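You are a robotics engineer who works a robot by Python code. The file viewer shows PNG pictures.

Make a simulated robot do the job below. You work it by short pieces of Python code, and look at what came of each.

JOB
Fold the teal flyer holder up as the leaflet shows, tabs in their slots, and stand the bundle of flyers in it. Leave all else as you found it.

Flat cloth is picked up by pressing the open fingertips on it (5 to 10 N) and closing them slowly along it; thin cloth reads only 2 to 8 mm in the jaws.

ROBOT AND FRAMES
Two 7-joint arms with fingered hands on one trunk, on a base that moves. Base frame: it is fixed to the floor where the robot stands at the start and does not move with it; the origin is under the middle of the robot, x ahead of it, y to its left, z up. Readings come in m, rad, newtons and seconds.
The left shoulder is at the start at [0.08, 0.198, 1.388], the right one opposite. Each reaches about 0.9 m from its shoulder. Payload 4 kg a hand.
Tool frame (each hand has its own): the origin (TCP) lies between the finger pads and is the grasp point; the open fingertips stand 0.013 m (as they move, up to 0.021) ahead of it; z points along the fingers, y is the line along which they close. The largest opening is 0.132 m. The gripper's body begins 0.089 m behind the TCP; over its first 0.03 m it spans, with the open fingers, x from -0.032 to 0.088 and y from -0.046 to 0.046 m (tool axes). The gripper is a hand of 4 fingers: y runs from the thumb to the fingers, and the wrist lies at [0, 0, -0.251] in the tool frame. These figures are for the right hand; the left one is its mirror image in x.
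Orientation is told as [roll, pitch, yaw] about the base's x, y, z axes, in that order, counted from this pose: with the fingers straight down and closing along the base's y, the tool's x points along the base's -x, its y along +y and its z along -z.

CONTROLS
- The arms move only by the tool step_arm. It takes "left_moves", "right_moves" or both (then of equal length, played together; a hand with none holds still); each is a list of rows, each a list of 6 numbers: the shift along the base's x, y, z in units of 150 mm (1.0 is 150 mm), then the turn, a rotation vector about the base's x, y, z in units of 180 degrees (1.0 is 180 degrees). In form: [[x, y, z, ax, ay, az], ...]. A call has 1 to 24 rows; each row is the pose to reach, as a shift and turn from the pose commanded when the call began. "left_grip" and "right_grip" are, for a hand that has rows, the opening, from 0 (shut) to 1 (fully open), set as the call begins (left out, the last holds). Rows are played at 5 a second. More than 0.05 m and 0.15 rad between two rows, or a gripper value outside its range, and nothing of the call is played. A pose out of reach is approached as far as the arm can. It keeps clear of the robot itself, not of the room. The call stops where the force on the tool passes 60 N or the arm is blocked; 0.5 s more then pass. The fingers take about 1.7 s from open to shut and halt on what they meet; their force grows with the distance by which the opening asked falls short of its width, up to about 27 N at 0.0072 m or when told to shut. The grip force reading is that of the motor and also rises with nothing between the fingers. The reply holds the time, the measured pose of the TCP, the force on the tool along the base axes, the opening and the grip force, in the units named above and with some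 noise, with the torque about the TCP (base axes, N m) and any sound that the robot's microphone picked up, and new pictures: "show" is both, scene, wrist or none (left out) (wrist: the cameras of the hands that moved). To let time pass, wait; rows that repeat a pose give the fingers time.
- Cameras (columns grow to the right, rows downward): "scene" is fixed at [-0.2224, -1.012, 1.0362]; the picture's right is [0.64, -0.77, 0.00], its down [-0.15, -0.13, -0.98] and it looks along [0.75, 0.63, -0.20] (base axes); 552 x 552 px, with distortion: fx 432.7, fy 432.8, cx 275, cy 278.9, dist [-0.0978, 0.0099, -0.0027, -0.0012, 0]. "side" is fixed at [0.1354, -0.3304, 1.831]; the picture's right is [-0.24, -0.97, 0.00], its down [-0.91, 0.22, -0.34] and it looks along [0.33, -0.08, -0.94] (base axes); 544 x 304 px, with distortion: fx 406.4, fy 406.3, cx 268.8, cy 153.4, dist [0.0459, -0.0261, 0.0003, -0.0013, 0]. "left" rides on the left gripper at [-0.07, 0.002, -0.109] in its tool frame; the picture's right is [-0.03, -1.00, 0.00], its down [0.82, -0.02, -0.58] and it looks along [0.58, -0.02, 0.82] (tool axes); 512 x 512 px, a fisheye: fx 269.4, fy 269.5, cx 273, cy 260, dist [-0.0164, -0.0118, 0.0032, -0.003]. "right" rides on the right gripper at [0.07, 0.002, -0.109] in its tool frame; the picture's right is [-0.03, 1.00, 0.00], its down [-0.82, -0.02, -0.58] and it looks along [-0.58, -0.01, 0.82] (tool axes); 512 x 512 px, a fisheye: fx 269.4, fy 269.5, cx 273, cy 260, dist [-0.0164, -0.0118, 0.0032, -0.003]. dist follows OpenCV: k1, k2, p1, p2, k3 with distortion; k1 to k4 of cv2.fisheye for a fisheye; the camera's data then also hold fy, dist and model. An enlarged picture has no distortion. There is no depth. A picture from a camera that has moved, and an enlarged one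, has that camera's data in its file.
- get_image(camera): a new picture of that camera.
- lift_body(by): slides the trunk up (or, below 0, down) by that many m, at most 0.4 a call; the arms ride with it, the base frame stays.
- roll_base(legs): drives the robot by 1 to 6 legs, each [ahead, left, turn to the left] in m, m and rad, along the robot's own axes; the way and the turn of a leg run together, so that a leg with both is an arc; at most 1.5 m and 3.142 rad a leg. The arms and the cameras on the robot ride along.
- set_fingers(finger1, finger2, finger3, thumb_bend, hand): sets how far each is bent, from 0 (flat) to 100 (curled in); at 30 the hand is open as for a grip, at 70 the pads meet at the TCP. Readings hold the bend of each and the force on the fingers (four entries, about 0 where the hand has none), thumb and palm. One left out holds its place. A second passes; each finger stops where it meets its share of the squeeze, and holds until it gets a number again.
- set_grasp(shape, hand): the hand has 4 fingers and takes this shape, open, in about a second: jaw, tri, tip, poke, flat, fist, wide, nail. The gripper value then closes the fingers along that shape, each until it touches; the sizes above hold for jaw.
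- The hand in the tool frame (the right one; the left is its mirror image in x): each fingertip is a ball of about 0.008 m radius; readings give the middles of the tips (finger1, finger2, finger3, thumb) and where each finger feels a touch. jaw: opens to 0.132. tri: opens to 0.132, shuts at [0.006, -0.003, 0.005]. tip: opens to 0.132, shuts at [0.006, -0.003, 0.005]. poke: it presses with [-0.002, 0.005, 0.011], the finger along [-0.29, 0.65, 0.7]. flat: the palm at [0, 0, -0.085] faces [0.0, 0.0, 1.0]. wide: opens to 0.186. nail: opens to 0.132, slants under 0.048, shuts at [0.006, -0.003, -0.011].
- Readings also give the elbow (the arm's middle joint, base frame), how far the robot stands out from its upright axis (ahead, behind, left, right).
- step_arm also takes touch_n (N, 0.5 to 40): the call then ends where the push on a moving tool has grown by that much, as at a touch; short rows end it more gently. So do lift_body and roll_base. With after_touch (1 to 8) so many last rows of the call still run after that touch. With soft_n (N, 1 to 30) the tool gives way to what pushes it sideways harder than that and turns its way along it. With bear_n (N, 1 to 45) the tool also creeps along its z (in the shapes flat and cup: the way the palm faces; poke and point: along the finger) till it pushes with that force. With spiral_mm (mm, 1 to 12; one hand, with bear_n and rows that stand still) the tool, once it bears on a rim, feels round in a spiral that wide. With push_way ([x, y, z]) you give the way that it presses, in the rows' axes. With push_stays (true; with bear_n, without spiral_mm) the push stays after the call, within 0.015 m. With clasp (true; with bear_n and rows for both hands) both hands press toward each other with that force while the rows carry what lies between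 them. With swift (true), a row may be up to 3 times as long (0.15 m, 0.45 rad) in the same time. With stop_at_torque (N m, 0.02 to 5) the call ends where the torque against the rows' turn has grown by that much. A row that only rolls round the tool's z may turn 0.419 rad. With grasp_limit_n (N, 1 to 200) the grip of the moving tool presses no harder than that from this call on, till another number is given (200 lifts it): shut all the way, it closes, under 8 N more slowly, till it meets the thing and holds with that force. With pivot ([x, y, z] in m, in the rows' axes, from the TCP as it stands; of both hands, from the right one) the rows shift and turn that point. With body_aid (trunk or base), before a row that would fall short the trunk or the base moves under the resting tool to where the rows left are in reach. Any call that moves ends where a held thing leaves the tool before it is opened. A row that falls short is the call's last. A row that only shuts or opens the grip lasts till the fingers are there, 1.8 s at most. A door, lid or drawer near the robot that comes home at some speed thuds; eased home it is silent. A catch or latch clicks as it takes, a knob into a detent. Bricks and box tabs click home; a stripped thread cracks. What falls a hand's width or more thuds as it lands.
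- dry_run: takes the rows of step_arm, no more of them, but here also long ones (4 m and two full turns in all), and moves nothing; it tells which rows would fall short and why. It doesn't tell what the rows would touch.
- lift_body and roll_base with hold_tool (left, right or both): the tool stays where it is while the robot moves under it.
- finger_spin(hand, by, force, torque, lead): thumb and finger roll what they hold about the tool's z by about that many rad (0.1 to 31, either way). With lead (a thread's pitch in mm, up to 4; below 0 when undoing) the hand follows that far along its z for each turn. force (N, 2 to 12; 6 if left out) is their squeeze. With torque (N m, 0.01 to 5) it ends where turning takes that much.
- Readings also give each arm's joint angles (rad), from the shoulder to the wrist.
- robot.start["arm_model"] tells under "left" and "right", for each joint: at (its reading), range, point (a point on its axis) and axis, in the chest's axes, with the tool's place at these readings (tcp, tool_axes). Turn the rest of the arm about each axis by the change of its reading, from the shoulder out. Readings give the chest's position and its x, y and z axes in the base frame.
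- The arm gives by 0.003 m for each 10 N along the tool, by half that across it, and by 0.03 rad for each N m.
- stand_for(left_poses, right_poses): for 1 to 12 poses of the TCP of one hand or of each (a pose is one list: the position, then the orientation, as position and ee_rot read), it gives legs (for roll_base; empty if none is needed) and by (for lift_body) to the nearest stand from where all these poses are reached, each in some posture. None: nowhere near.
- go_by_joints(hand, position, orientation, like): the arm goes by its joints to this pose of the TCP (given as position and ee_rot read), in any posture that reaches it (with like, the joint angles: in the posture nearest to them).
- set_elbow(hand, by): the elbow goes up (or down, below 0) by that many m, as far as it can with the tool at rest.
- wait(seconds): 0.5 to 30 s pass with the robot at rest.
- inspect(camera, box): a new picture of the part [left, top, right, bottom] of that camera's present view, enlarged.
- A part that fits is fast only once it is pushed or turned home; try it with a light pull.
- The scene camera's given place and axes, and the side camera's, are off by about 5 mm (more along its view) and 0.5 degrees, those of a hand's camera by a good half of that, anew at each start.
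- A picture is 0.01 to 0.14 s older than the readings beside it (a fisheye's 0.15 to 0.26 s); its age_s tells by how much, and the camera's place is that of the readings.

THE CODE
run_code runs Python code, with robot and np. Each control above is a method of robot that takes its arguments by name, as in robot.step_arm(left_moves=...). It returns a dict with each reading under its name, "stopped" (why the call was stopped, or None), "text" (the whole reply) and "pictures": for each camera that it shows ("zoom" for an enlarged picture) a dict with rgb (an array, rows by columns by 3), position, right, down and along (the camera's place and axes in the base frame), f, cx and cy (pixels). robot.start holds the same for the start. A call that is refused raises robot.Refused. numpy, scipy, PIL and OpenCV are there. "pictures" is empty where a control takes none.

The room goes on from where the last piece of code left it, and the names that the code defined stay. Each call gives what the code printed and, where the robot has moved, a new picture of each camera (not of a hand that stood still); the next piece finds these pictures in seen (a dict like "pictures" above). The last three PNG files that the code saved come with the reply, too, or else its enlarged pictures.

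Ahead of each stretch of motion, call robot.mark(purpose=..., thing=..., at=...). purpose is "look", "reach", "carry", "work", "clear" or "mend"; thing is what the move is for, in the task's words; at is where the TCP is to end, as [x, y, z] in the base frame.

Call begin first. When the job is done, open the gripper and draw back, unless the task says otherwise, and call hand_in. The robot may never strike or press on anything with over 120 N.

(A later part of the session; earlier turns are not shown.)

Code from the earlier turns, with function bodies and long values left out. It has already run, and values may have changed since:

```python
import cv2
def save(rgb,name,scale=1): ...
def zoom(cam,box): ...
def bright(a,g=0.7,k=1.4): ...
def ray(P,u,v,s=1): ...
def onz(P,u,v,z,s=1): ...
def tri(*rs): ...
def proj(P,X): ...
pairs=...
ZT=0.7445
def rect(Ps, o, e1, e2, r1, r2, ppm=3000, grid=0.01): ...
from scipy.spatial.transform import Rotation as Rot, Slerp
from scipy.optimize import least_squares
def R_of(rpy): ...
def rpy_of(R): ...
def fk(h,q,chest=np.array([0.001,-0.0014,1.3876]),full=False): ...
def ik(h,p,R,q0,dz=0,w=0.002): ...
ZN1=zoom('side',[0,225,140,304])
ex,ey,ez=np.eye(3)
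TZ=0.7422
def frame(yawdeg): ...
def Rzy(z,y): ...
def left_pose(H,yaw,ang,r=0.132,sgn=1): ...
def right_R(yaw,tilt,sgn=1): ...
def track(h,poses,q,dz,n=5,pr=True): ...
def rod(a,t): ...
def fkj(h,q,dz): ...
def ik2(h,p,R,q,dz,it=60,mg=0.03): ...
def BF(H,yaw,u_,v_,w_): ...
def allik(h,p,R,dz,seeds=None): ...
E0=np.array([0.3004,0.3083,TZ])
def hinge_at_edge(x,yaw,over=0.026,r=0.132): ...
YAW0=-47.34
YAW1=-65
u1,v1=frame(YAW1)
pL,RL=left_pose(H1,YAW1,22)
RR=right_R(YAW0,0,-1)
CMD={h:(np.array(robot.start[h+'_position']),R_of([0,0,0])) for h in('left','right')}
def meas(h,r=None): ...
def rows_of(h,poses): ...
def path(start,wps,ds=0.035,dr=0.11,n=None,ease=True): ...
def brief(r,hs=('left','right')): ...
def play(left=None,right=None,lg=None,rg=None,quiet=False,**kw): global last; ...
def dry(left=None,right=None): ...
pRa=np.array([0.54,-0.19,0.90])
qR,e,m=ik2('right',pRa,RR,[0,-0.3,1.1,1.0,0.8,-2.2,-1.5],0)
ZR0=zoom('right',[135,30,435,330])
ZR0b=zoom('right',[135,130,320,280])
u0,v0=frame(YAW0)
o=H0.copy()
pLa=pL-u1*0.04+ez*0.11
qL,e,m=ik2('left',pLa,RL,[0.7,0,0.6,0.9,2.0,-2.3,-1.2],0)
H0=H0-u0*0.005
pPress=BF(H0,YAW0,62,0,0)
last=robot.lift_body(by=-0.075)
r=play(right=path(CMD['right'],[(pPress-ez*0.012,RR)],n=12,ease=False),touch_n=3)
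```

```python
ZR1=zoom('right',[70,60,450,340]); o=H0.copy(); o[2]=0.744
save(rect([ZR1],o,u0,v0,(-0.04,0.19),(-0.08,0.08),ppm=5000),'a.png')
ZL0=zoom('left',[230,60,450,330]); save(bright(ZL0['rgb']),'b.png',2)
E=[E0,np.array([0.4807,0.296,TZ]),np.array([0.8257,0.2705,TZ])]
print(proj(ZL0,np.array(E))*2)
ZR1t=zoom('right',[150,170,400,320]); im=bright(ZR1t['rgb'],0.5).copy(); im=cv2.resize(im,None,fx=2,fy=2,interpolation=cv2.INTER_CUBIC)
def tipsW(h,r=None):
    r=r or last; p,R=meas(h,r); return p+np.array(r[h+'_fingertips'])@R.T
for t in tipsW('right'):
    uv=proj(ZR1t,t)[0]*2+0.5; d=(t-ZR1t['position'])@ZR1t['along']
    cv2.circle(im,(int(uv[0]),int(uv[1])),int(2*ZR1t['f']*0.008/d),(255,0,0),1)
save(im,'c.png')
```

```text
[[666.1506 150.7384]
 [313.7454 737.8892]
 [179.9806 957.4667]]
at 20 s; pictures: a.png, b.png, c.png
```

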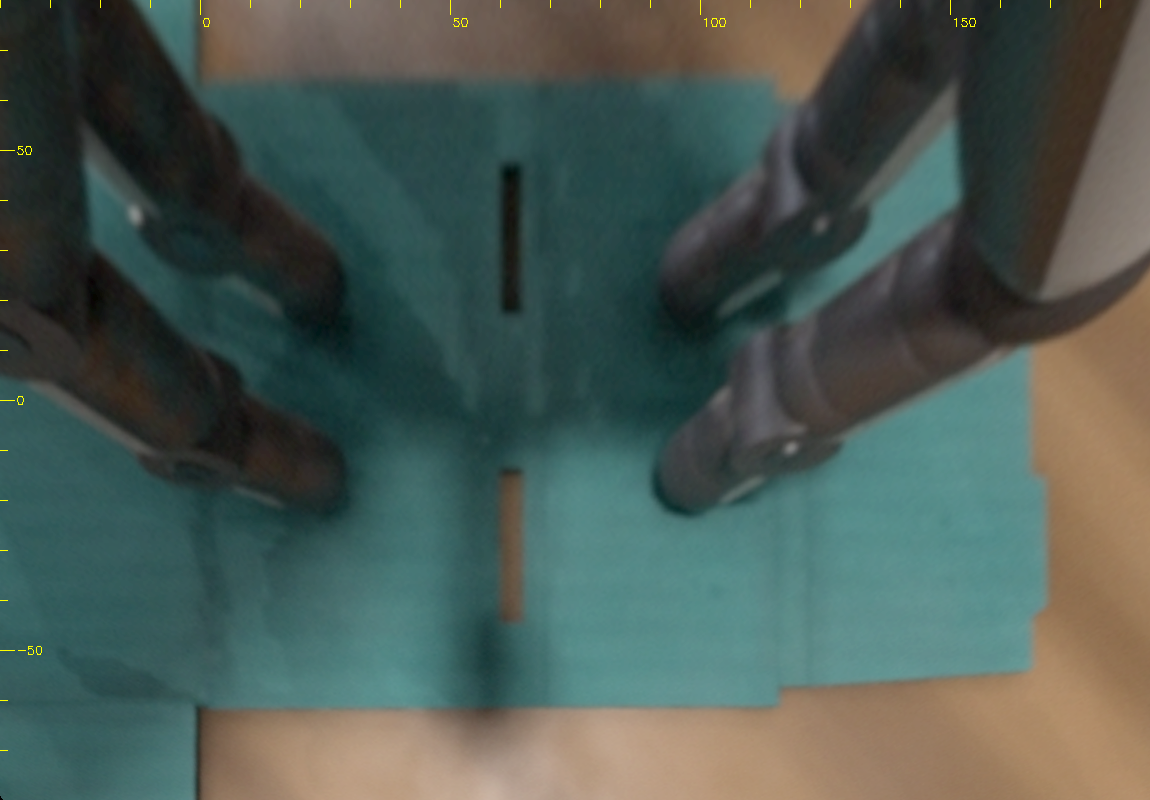

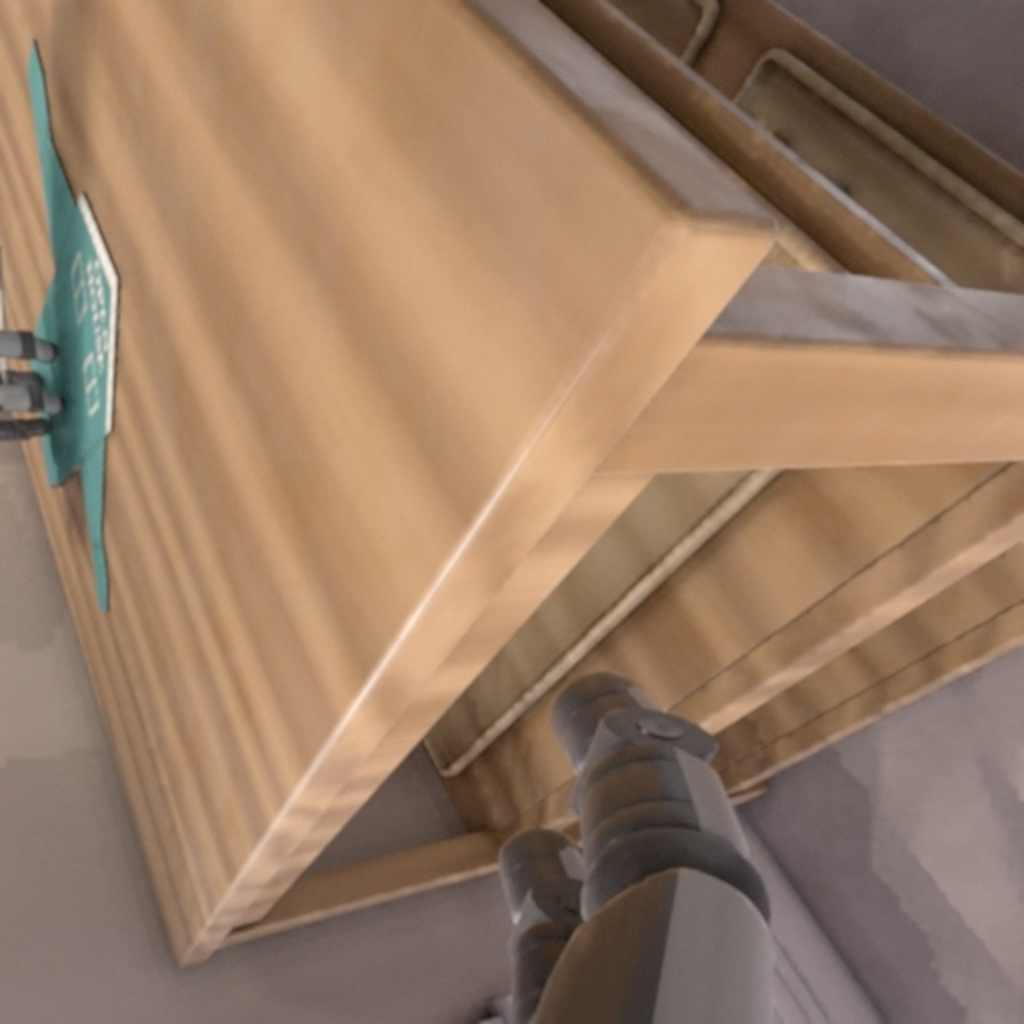

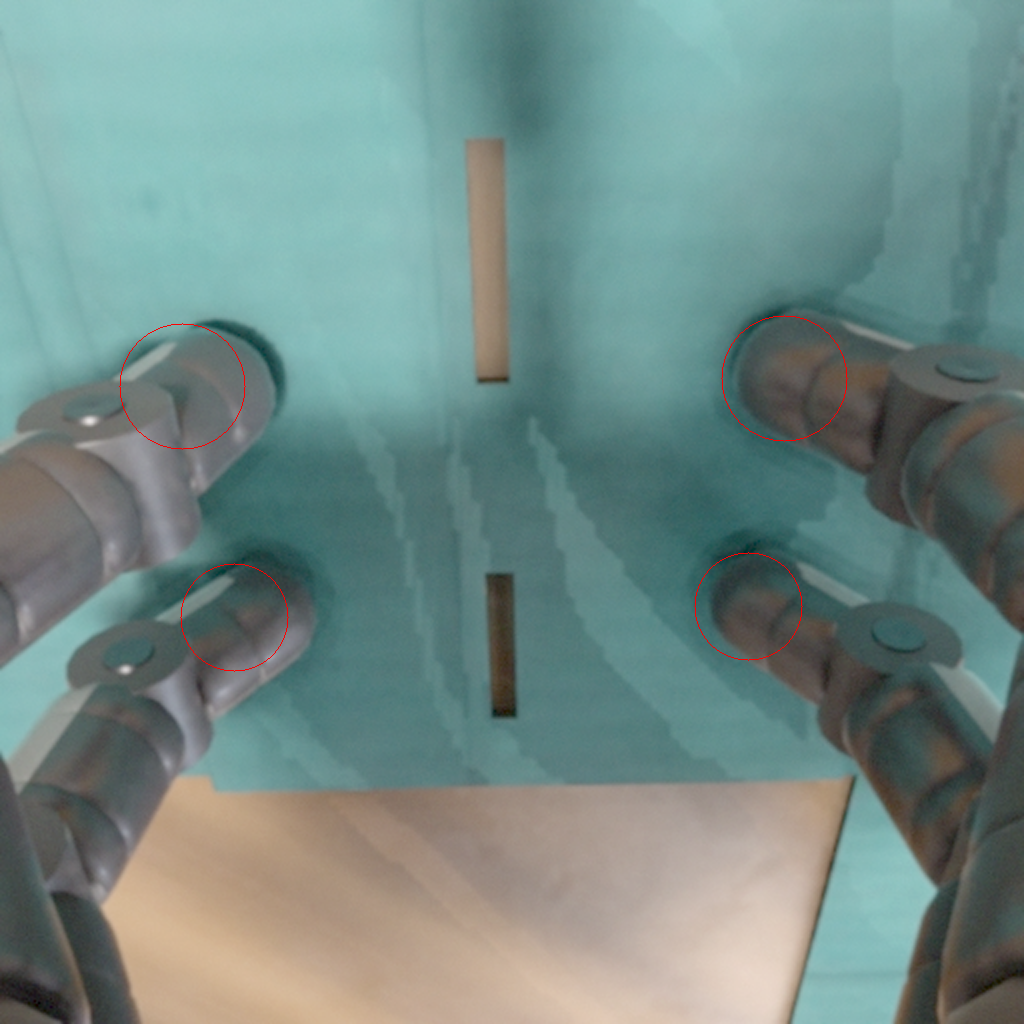

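```python
FM={'apex':(-168.2,0),'shL':(-113.5,64.1),'shR':(-113.5,-64.1),'earL':(-30.8,180.5),'earR':(-30.8,-180.5),'frontL':(118.1,65.2),'frontR':(118.1,-65.2),'innerL':(169.9,58.2),'innerR':(169.9,-58.2),
'sL':(63.2,32),'sR':(63.2,-32),'baseR':(-2.2,-63.8)}
oA=H0+u0*0.005; oA[2]=0.7445; oB=H0.copy(); oB[2]=0.744
def back(P,o,x,y,x0,y0,k): return proj(P,o+u0*(x-x0)/k/1000+v0*(y0-y)/k/1000)[0]
def sc(u,v,s=2): return np.array([(u+.5)/s-.5,(v+.5)/s-.5])
OBS=[]
for k,xy in {'earL':(359,56),'earR':(359,945),'shL':(155,341),'shR':(159,658)}.items(): OBS.append(('right',ZR0,k,back(ZR0,oA,*xy,450,500,2.5)))
for k,xy in {'frontL':(656,74),'frontR':(656,719),'innerL':(912,109),'innerR':(912,682),'sL':(384.5,239.5),'sR':(384.5,554)}.items(): OBS.append(('right',ZR0b,k,back(ZR0b,oA,*xy,100,400,5)))
for k,xy in {'frontL':(776,77),'frontR':(779,706),'innerR':(1031,671),'sL':(511.5,238.5),'sR':(512,545.5),'baseR':(196,703)}.items(): OBS.append(('right',ZR1,k,back(ZR1,oB,*xy,200,400,5)))
for k,(a,b) in pairs.items():
    OBS.append(('side',a[0],k,sc(*a[1:]))); OBS.append(('scene',b[0],k,sc(*b[1:])))
for k,xy in {'apex':(118,277),'shR':(83,194),'shL':(109,433),'earR':(36,40),'earL':(107,611)}.items(): OBS.append(('left',ZL0,k,sc(*xy)))
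pt,Rt=meas('right'); TIPOBS=[]
for t,xy in (((.018,.0377,.005),(798,373)),((-.018,.0377,.005),(763,602)),((-.018,-.0377,.005),(264,613)),((.018,-.0377,.005),(215,387))): TIPOBS.append(('right',ZR1t,pt+Rt@np.array(t),sc(*xy)))
ZL0t=zoom('left',[90,170,190,320]); ZL0u=zoom('left',[360,170,460,320])
def tipov(Z,h,T):
    im=cv2.resize(bright(Z['rgb'],0.5),None,fx=2,fy=2,interpolation=cv2.INTER_CUBIC); p,R=meas(h)
    for t in T:
        t=p+R@np.array(t); uv=proj(Z,t)[0]*2+0.5; d=np.linalg.norm(t-Z['position']); dz_=(t-Z['position'])@Z['along']
        an=np.linspace(0,6.3,60); n=(t-Z['position'])/d; a=np.cross(n,Z['down']); a/=np.linalg.norm(a); b=np.cross(n,a)
        c=proj(Z,t+0.008*(np.outer(np.cos(an),a)+np.outer(np.sin(an),b)))*2+.5
        cv2.polylines(im,[c.round().astype(np.int32)],True,(255,0,0),1); print(uv)
    return im
TL=[(-.018,.074,.005),(.018,.074,.005),(.018,-.074,.005),(-.018,-.074,.005)]
save(tipov(ZL0t,'left',TL),'a.png'); save(tipov(ZL0u,'left',TL),'b.png')
```

```text
[488.5866 327.5094]
[609.0785 671.0748]
[2113.3967  700.8782]
[2247.0527  367.6957]
[-1258.0541   330.8109]
[-1138.7489   670.9925]
[350.7524 700.5023]
[483.092  370.6014]
at 20 s; pictures: a.png, b.png
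```

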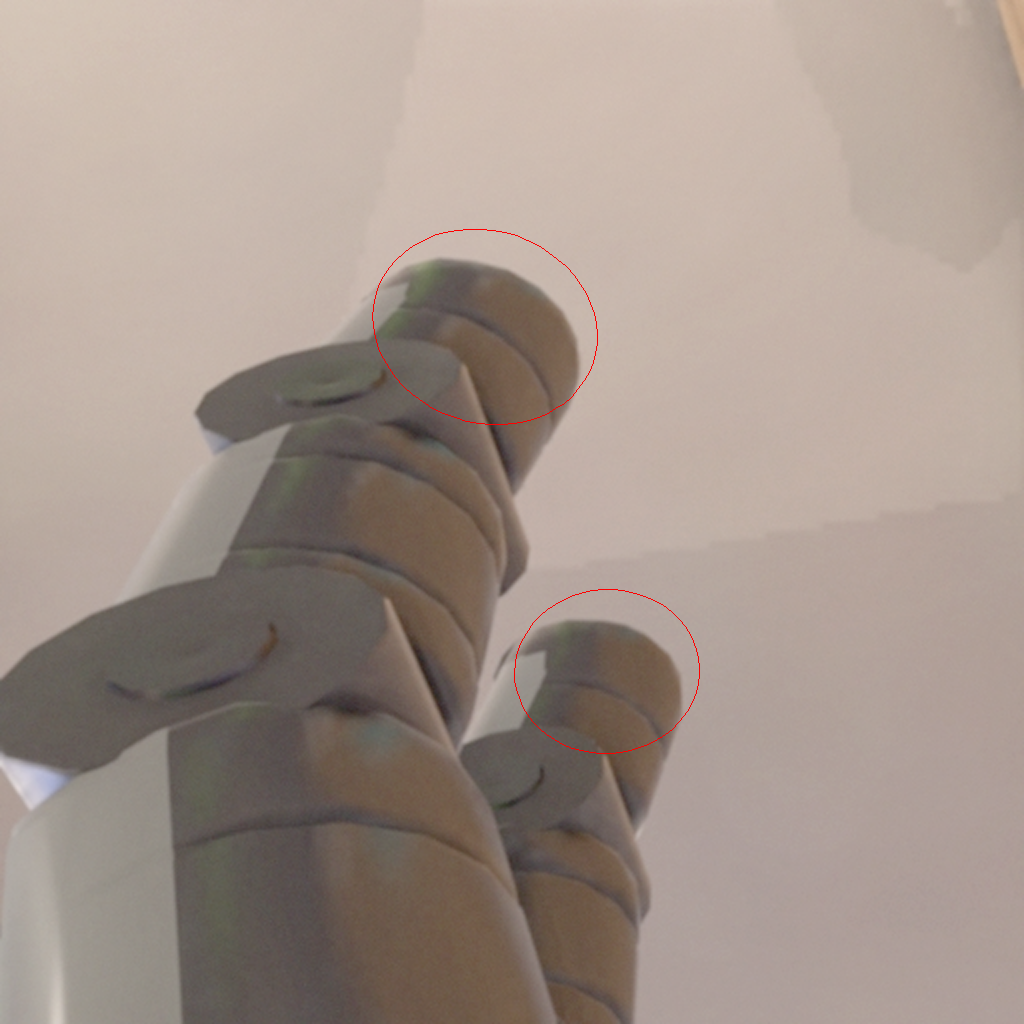

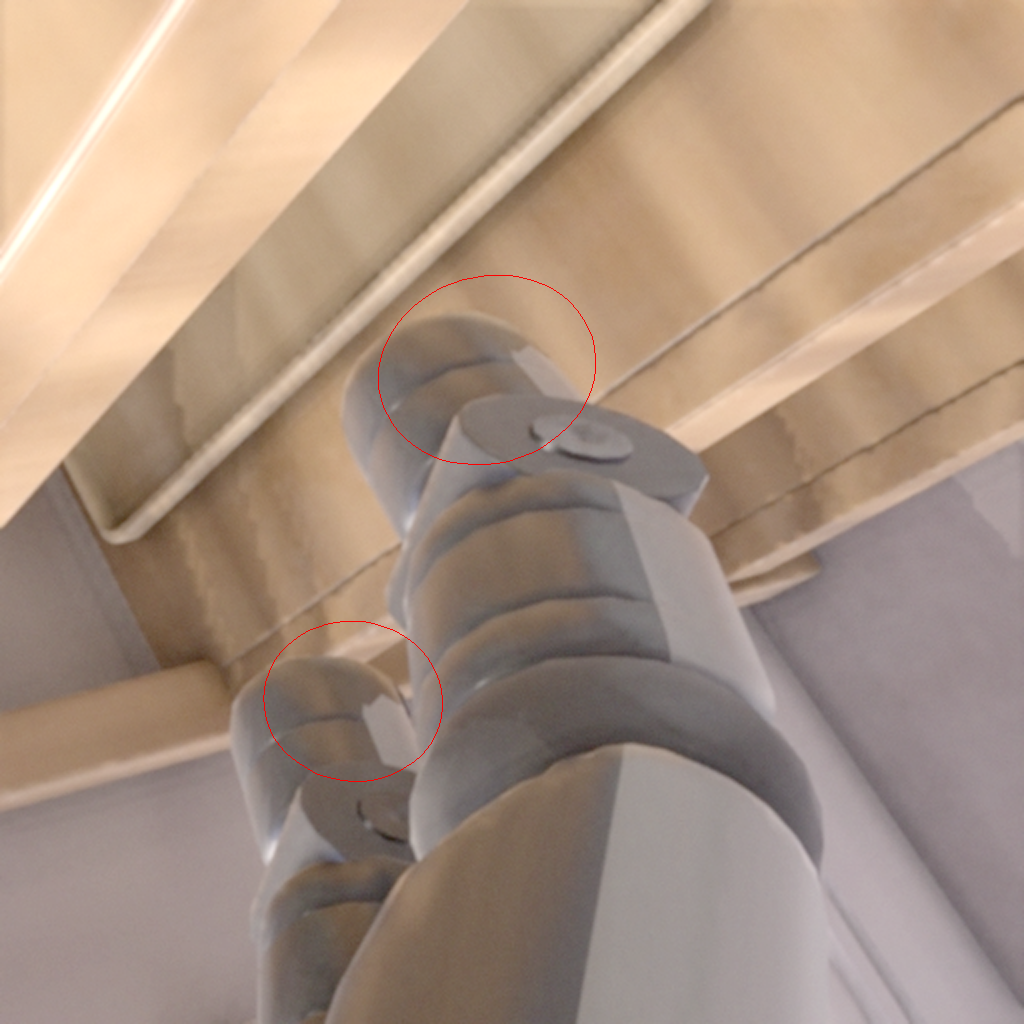

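```python
pt,Rt=meas('left')
for Z,t,xy in ((ZL0t,TL[0],(469.5,357.5)),(ZL0t,TL[1],(590.5,702)),(ZL0u,TL[2],(317,735)),(ZL0u,TL[3],(446,408))): TIPOBS.append(('left',Z,pt+Rt@np.array(t),sc(*xy)))
def corr(P,x):
    B=np.stack([P['right'],P['down'],P['along']],1); Q=dict(P)
    Q['position']=np.array(P['position'])+B@x[:3]; B2=B@Rot.from_rotvec(x[3:]).as_matrix()
    Q['right'],Q['down'],Q['along']=B2.T; return Q
cams=['right','left','side','scene']
ZNc=ZN1; ZCc=zoom('scene',[45,260,200,320]); save(bright(ZCc['rgb']),'a.png',2)
def res(x):
    C={c:x[6*i:6*i+6] for i,c in enumerate(cams)}; hx,hy,hz,yw,s=x[24:29]; u,v=frame(yw); out=[]
    for c,P,k,uv in OBS:
        X=np.array([hx,hy,hz])+s*(u*FM[k][0]+v*FM[k][1])/1000; Q=corr(P,C[c]); d=(X-Q['position'])@Q['along']
        sg=0.0004+(0.002*d if c in('left','right') else 0)
        out+=list((proj(Q,X)[0]-uv)*d/P['f']/sg)
    for c,P,X,uv in TIPOBS:
        Q=corr(P,C[c]); d=(X-Q['position'])@Q['along']; out+=list((proj(Q,X)[0]-uv)*d/P['f']/0.0004)
    for c in cams:
        k=1 if c in('side','scene') else .6
        out+=list(C[c][:3]/(np.array([.004,.004,.007])*k))+list(C[c][3:]/(0.007*k))
    out.append((hz-0.744)/0.0007)
    return np.array(out)
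sol=least_squares(res,np.r_[np.zeros(24),H0[:2],0.744,YAW0,1],x_scale=np.r_[np.ones(24)*.003,.003,.003,.003,.3,.01])
CAL={c:sol.x[6*i:6*i+6] for i,c in enumerate(cams)}
for c in cams: print(c,CAL[c]*1000)
print(sol.x[24:],np.sqrt(np.mean(sol.fun**2)))
def Z_(cam,box): return corr(zoom(cam,box),CAL[cam])
for uv in ((36,560),(58,10)): print(onz(corr(ZN1,CAL['side']),*uv,0.7418,2))
for uv in ((690,228),(500,492),(380,672),(195,955)): print(onz(corr(ZL0,CAL['left']),*uv,0.741,2))
```

```text
right [-3.0765 -0.2274 -3.7441 -6.8166 -1.2608  3.4466]
left [ 2.2573 -2.7919 -1.2793  1.3647  1.542  -4.7433]
side [-2.8887  1.8842 -3.549  -0.1783  0.3972  2.4213]
scene [ 3.1205 -0.8609 -4.1524 -0.2763 -3.4636 -3.8039]
[  0.5594  -0.1338   0.7434 -47.4239   1.0036] 0.7444132759571084
[0.3002 0.3139 0.7418]
[0.481  0.3011 0.7418]
[0.3025 0.3206 0.741 ]
[0.3549 0.3142 0.741 ]
[0.4223 0.3092 0.741 ]
[0.7627 0.2871 0.741 ]
at 20 s; pictures: a.png
```

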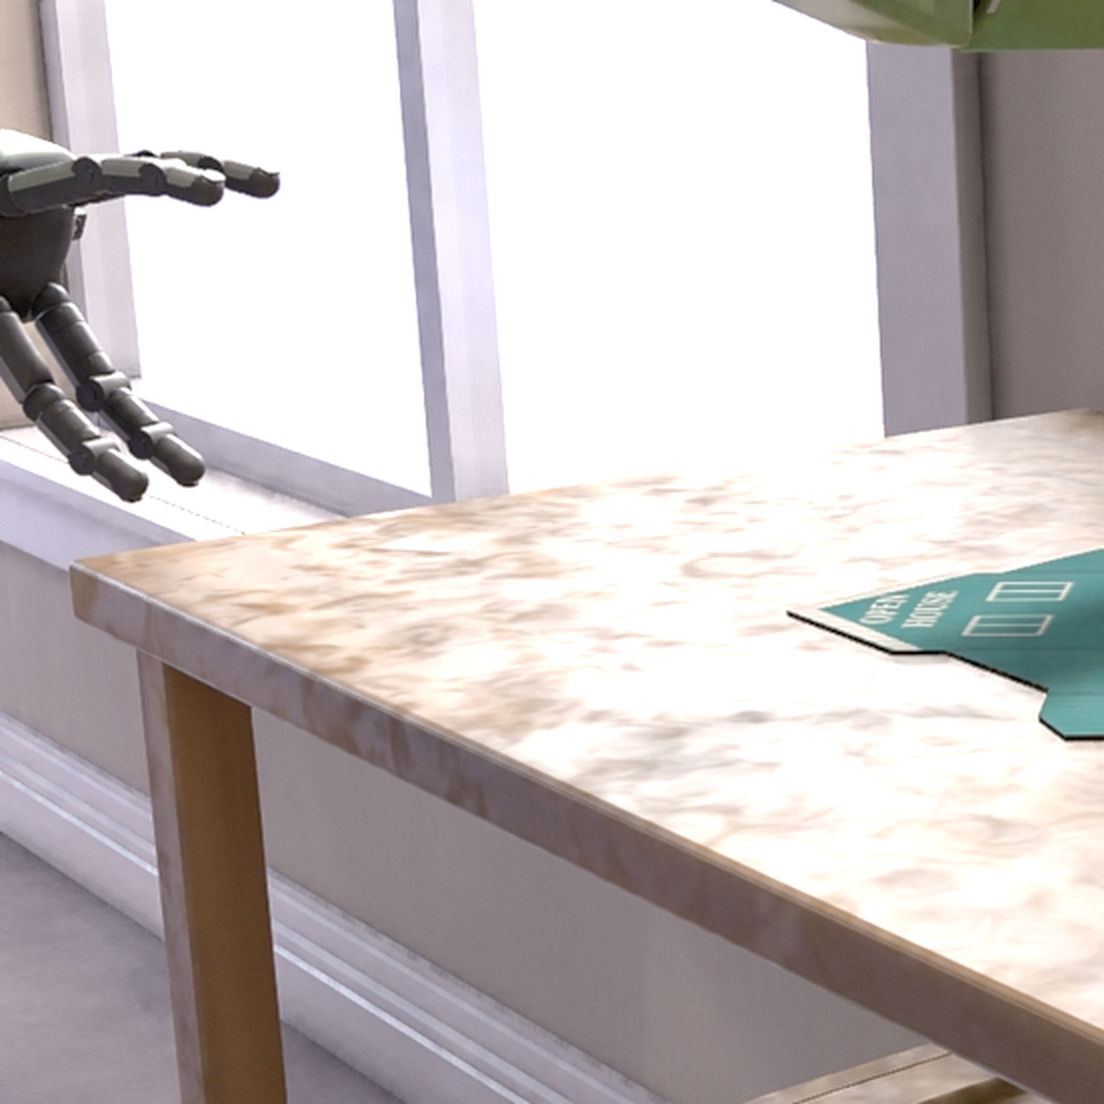

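```python
TZ=0.7413; E0=np.array([0.301,0.318,TZ]); H0=np.array([0.5594,-0.1338,TZ+0.001]); YAW0=-47.42
H1=hinge_at_edge(0.45,YAW1,over=0.022); print(H1)
pL,RL=left_pose(H1,YAW1,22)
def rigid(Ha,ya,Hb,yb,pose):
    Rz=rod(ez,np.radians(yb-ya)); return Hb+Rz@(pose[0]-Ha),Rz@pose[1]
st=CMD['right']; en=rigid(H0,YAW0,H1,YAW1,st); print(en[0])
drag=path(st,[en],ds=0.022); print(len(drag))
lp=path(CMD['left'],[(pL-u1*0.035,RL)],ds=0.015)
dry(left=lp); dry(right=drag)
robot.mark(purpose='reach',thing='teal flyer holder',at=[float(x) for x in pL])
play(left=lp)
robot.mark(purpose='work',thing='teal flyer holder',at=[float(x) for x in en[0]])
play(right=drag,bear_n=5)
print(last['right_fingertips'])
```

```text
[0.4518 0.2265 0.7423]
[0.4759 0.1701 0.7575]
21
every row is in reach
left fingertips at the last pose, as now bent (base frame): [[0.382, 0.333, 0.858], [0.415, 0.349, 0.858], [0.391, 0.399, 0.721], [0.359, 0.384, 0.721]]
every row is in reach
right fingertips at the last pose, as now bent (base frame): [[0.442, 0.197, 0.752], [0.475, 0.212, 0.752], [0.507, 0.144, 0.752], [0.474, 0.128, 0.752]]
t 21.2 stopped: None
  left [0.3839 0.3702 0.7923] rot [ 1.186 -0.003 -2.706] F [-0.6, 0.3, 0.4] T [0.01, 0.03, 0.0] w 0.132 ff [0.1, 0.0, 0.1, 0.0, 0.0, 0.0] q [ 1.08  0.21  0.44  0.52  1.95 -2.55 -1.2 ]
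  > right_touch: [-, -, [-0.0193, -0.0392, 0.0157], -]
  > left joints allow a turn about the tool's z of: [1.92, -4.363]
t 25.9 stopped: None
  right [0.4738 0.1724 0.7577] rot [0.003 0.004 0.436] F [0.6, -1.1, 5.6] T [0.07, -0.05, -0.01] w 0.0605 ff [0.1, 3.7, 1.4, 0.1, 0.0, 0.0] q [-0.75  0.62  0.14  0.7   0.55 -1.76 -0.71]
  > right_touch: [-, [-0.0184, 0.038, 0.0149], [-0.0203, -0.039, 0.0149], -]
  > right joints allow a turn about the tool's z of: [3.84, -2.269]
[[0.0182, 0.0414, 0.0057], [-0.0179, 0.0367, 0.0046], [-0.0182, -0.0376, 0.0048], [0.0181, -0.0377, 0.0055]]
at 26 s; pictures: scene, right, left, side
```

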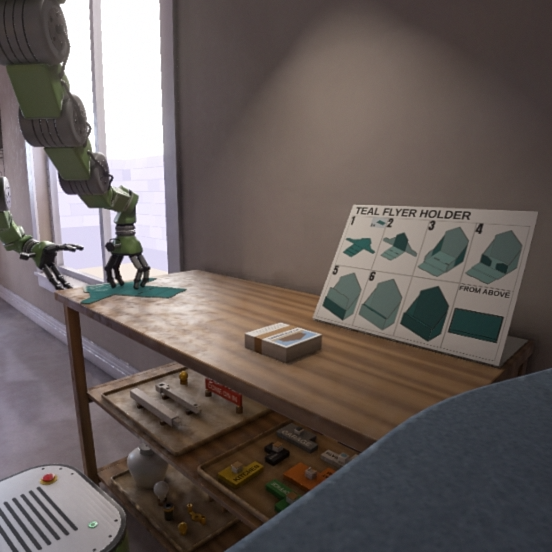

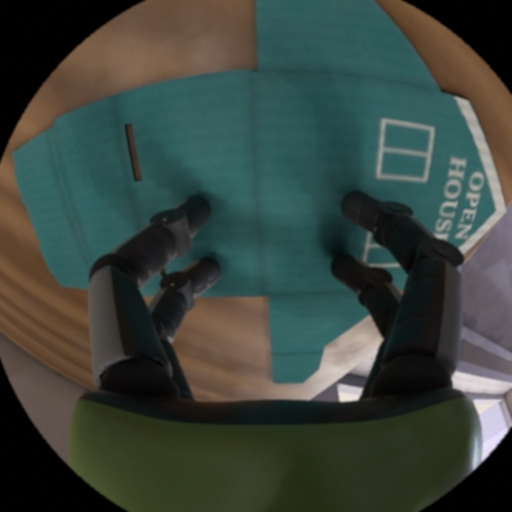

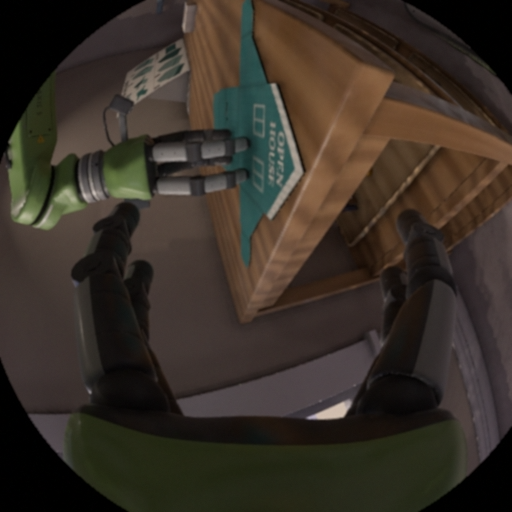

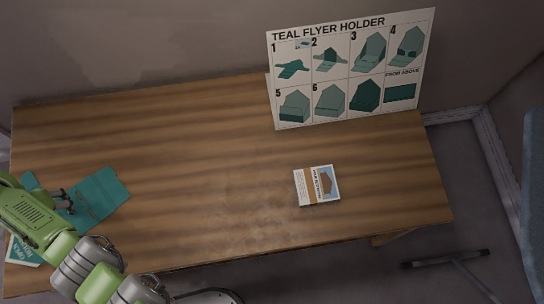

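```python
ZA=Z_('right',[100,30,500,400]); ZB=Z_('side',[0,155,140,275]); ZC=Z_('left',[200,0,330,270])
o=H1.copy(); o[2]=0.7432
save(rect([ZA],o,u1,v1,(-0.13,0.27),(-0.2,0.2),ppm=2500),'a.png')
save(rect([ZB],o,u1,v1,(-0.13,0.27),(-0.2,0.2),ppm=2500),'b.png')
save(rect([ZC],o,u1,v1,(-0.13,0.27),(-0.2,0.2),ppm=2500),'c.png')
```

```text
at 26 s; pictures: a.png, b.png, c.png
```

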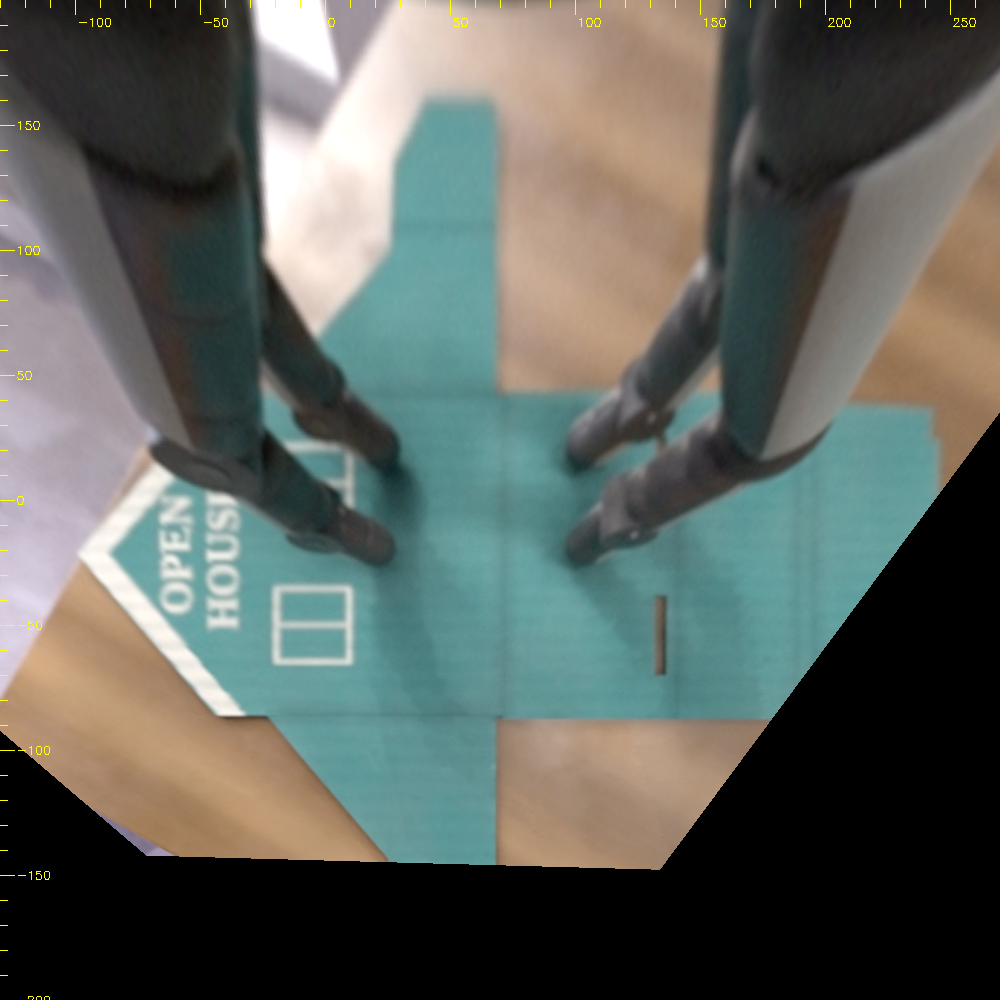

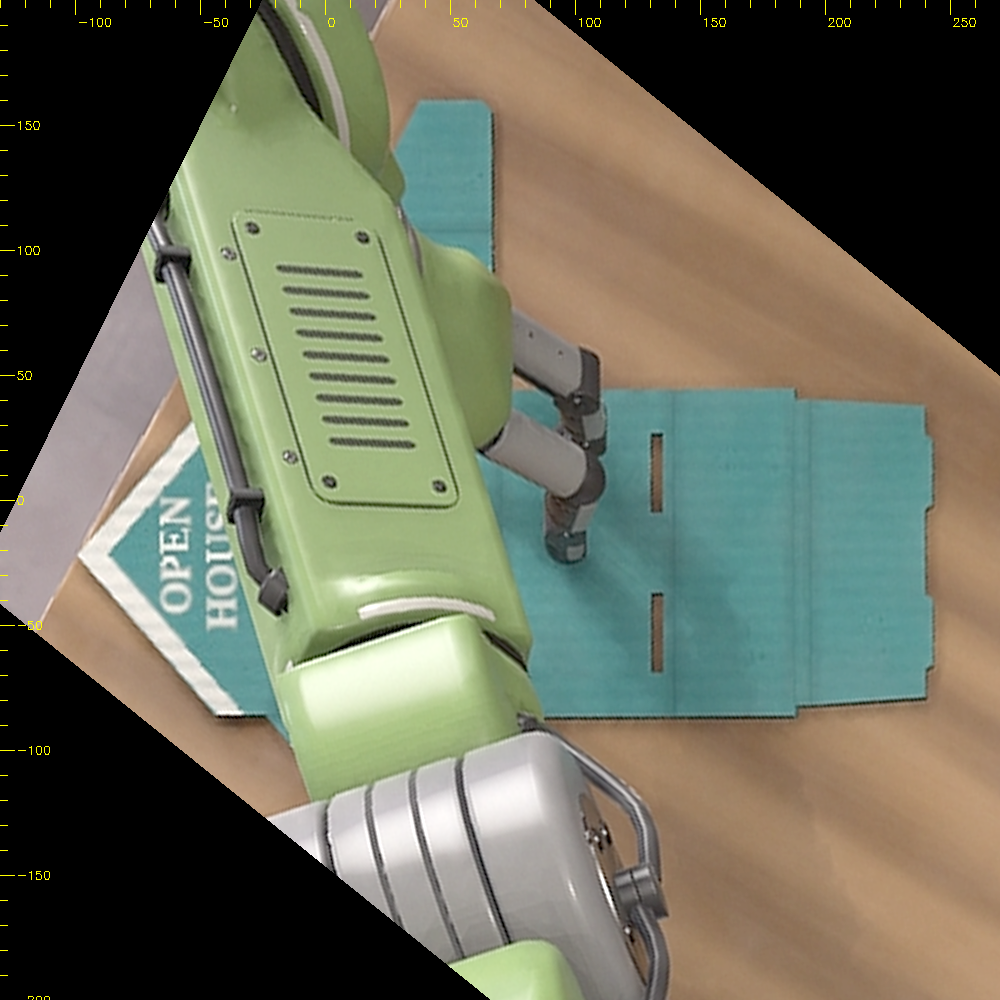

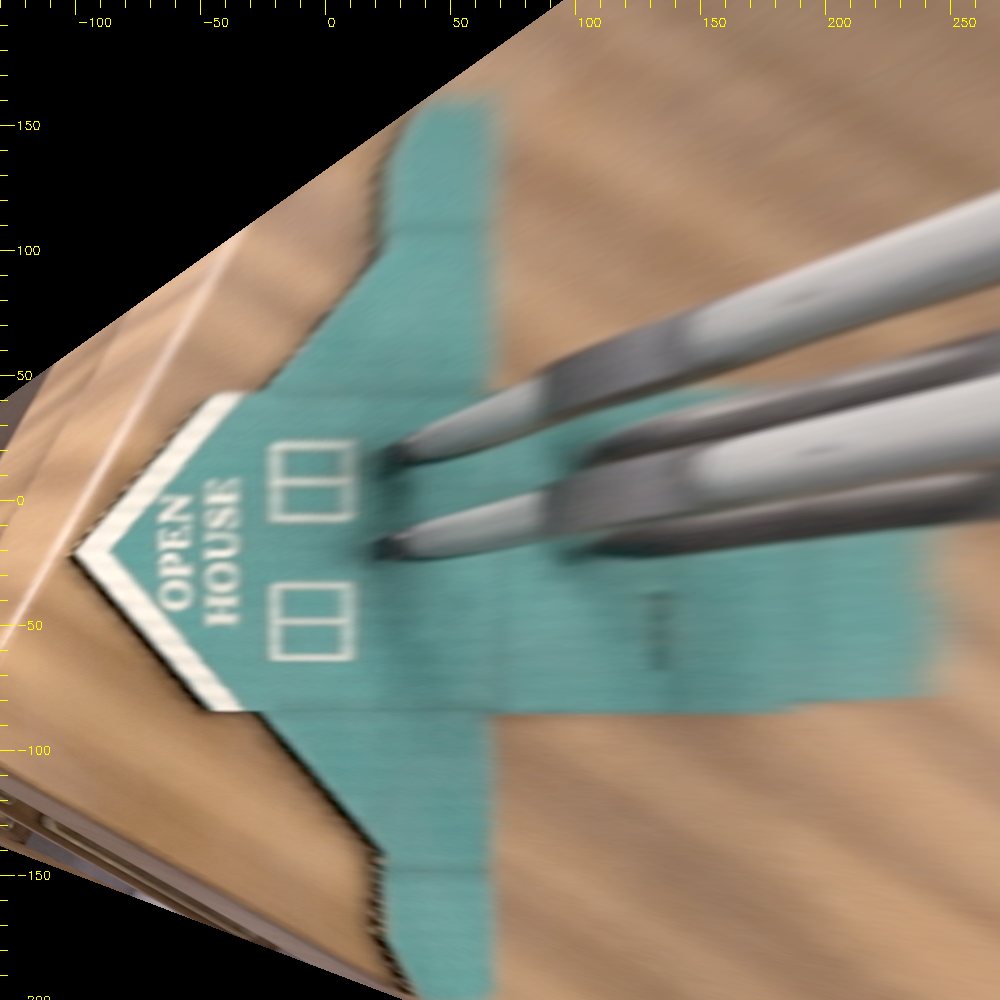

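```python
TZ=0.7410
st=CMD['right']; RR1=right_R(YAW1,0,-1)
en=(st[0]-u1*0.070+v1*0.012,RR1)
drag=path(st,[en],n=10); dry(right=drag)
robot.mark(purpose='work',thing='teal flyer holder',at=[float(x) for x in en[0]])
play(right=drag,bear_n=5)
ZA=Z_('right',[100,30,500,400]); ZC=Z_('left',[220,60,430,300])
o=H1.copy(); o[2]=0.7432
save(rect([ZA],o,u1,v1,(-0.2,0.2),(-0.2,0.2),ppm=2500),'a.png')
save(rect([ZC],o,u1,v1,(-0.2,0.05),(-0.12,0.12),ppm=4000),'b.png')
```

```text
right hand would fall short: row 10 (row 10: the arm is stretched; short by 0.006 m and 0.0 rad; the last pose is in reach with the trunk moved by -0.15 m; with body_aid the robot looks for a place from which the rows are in reach)
right fingertips at the last pose, as now bent (base frame): [[0.422, 0.268, 0.75], [0.456, 0.28, 0.75], [0.488, 0.212, 0.751], [0.456, 0.197, 0.75]]
OFF right [ 0.0025 -0.0045  0.001 ]
t 28.6 stopped: None
  right [0.4576 0.2364 0.7587] rot [ 0.    -0.006  0.436] F [1.2, -1.2, 5.5] T [-0.05, -0.01, -0.04] w 0.0594 ff [1.9, 0.8, 2.9, 0.0, 0.0, 0.0] q [-0.86  1.03 -0.14  0.35  0.41 -1.45 -0.74]
  > right_touch: [[0.0205, 0.0386, 0.0137], [-0.016, 0.0399, 0.0149], [-0.017, -0.0381, 0.0144], -]
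  > right hand out of reach, approached as far as the arm can: row 10 (row 10: the arm is stretched; short by 0.005 m and 0.0 rad)
  > right joints allow a turn about the tool's z of: [0.0, -0.175]
at 29 s; pictures: scene, right, side, a.png, b.png
```

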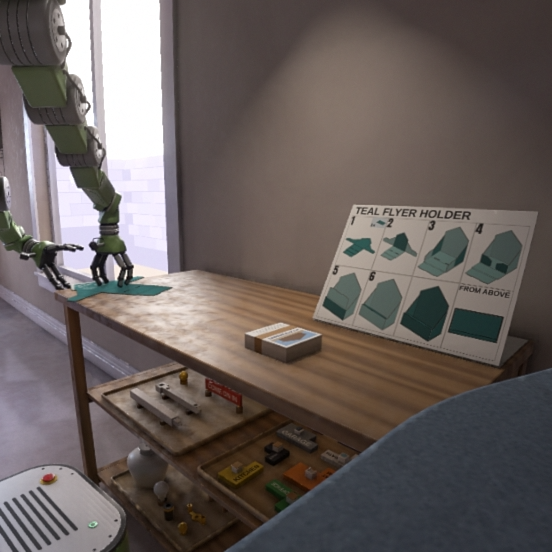

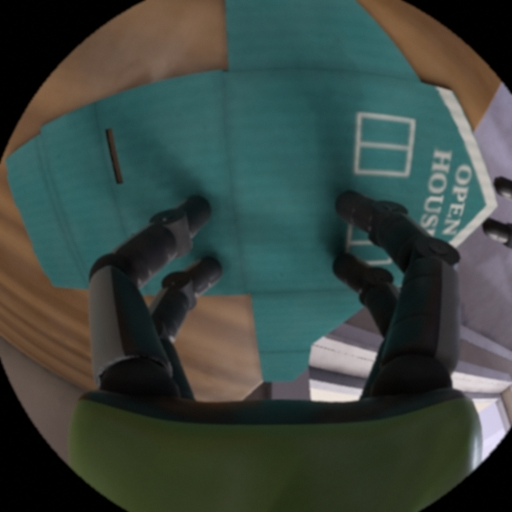

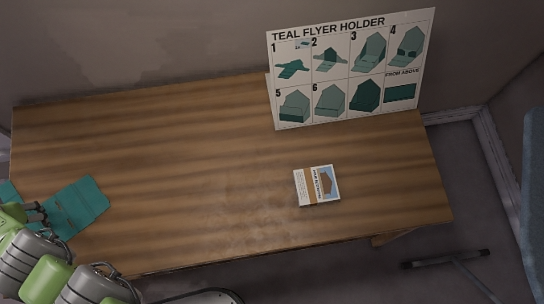

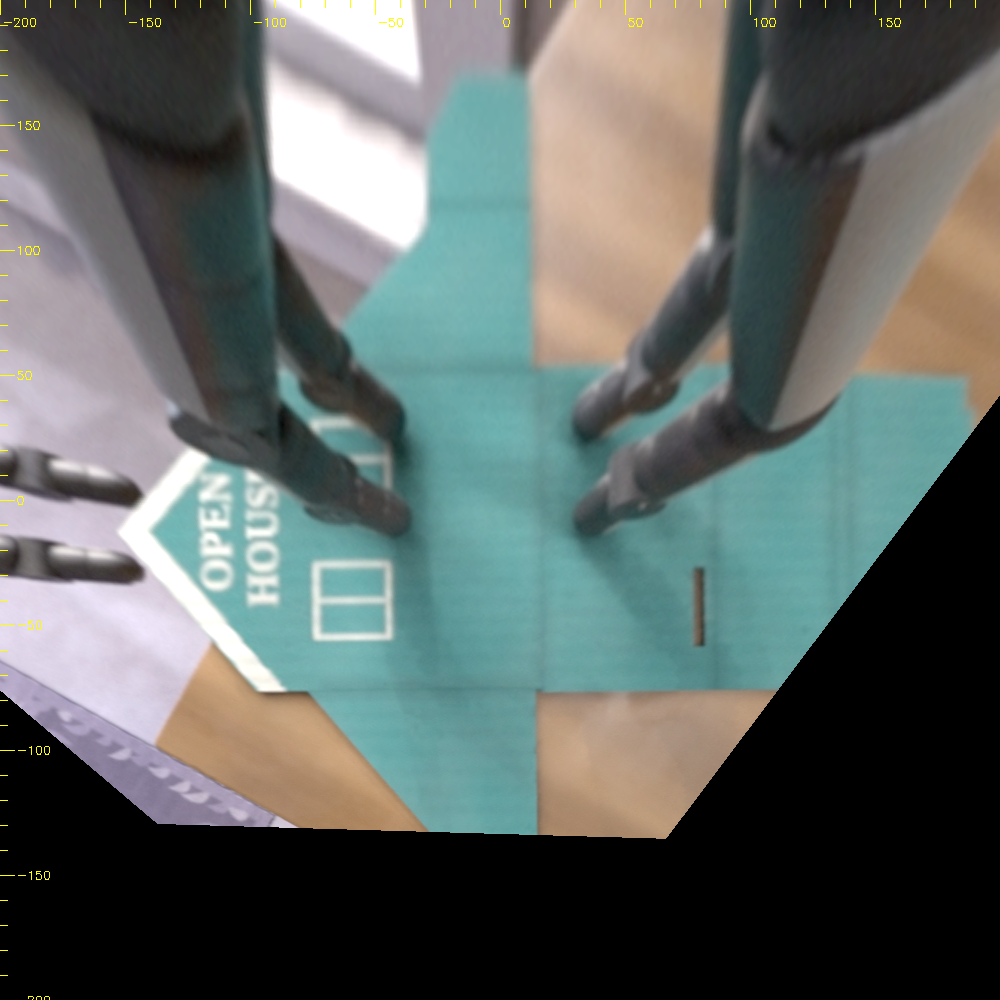

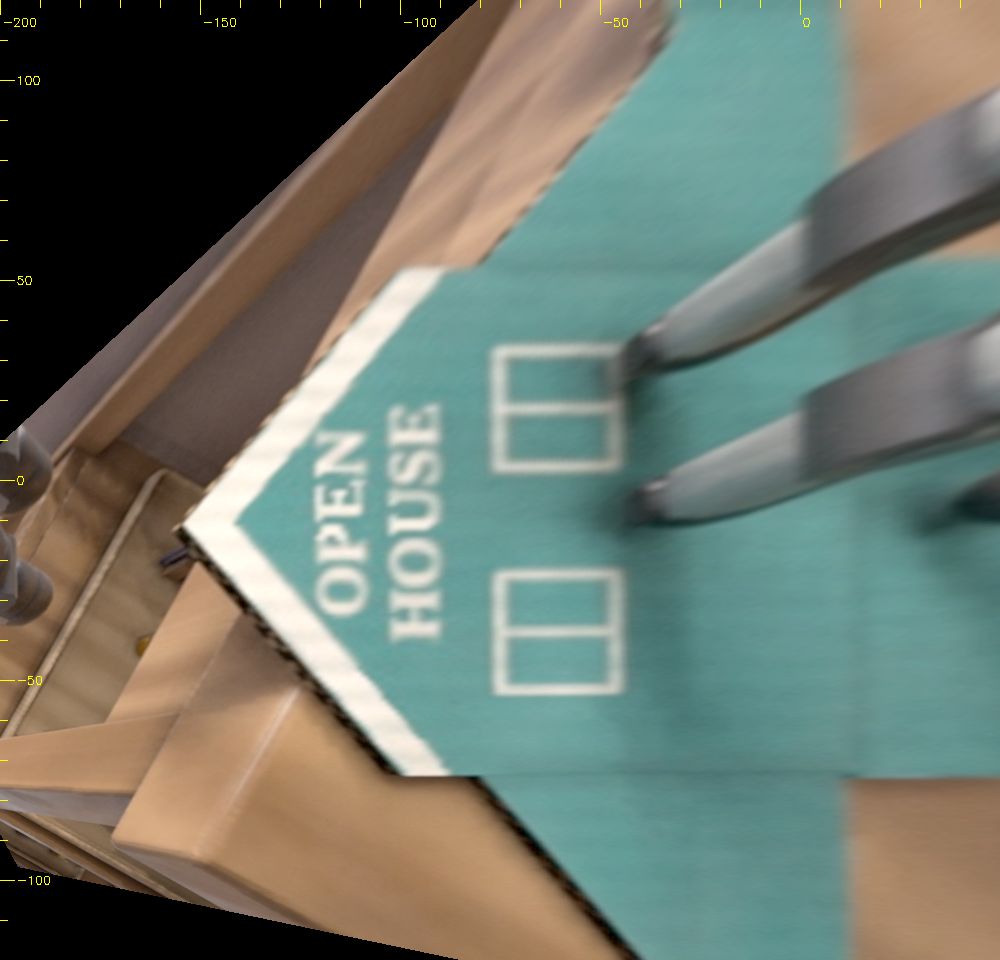

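```python
ZH=Z_('scene',[80,225,150,300]); save(bright(ZH['rgb']),'a.png',2)
ZH2=Z_('scene',[15,225,100,305]); save(bright(ZH2['rgb']),'b.png',2)
p,R=meas('right')
save(rect([ZH],p+R[:,0]*0.028,-R[:,1],-R[:,2],(-0.09,0.09),(-0.03,0.14),ppm=5000),'c.png')
```

```text
at 29 s; pictures: a.png, b.png, c.png
```

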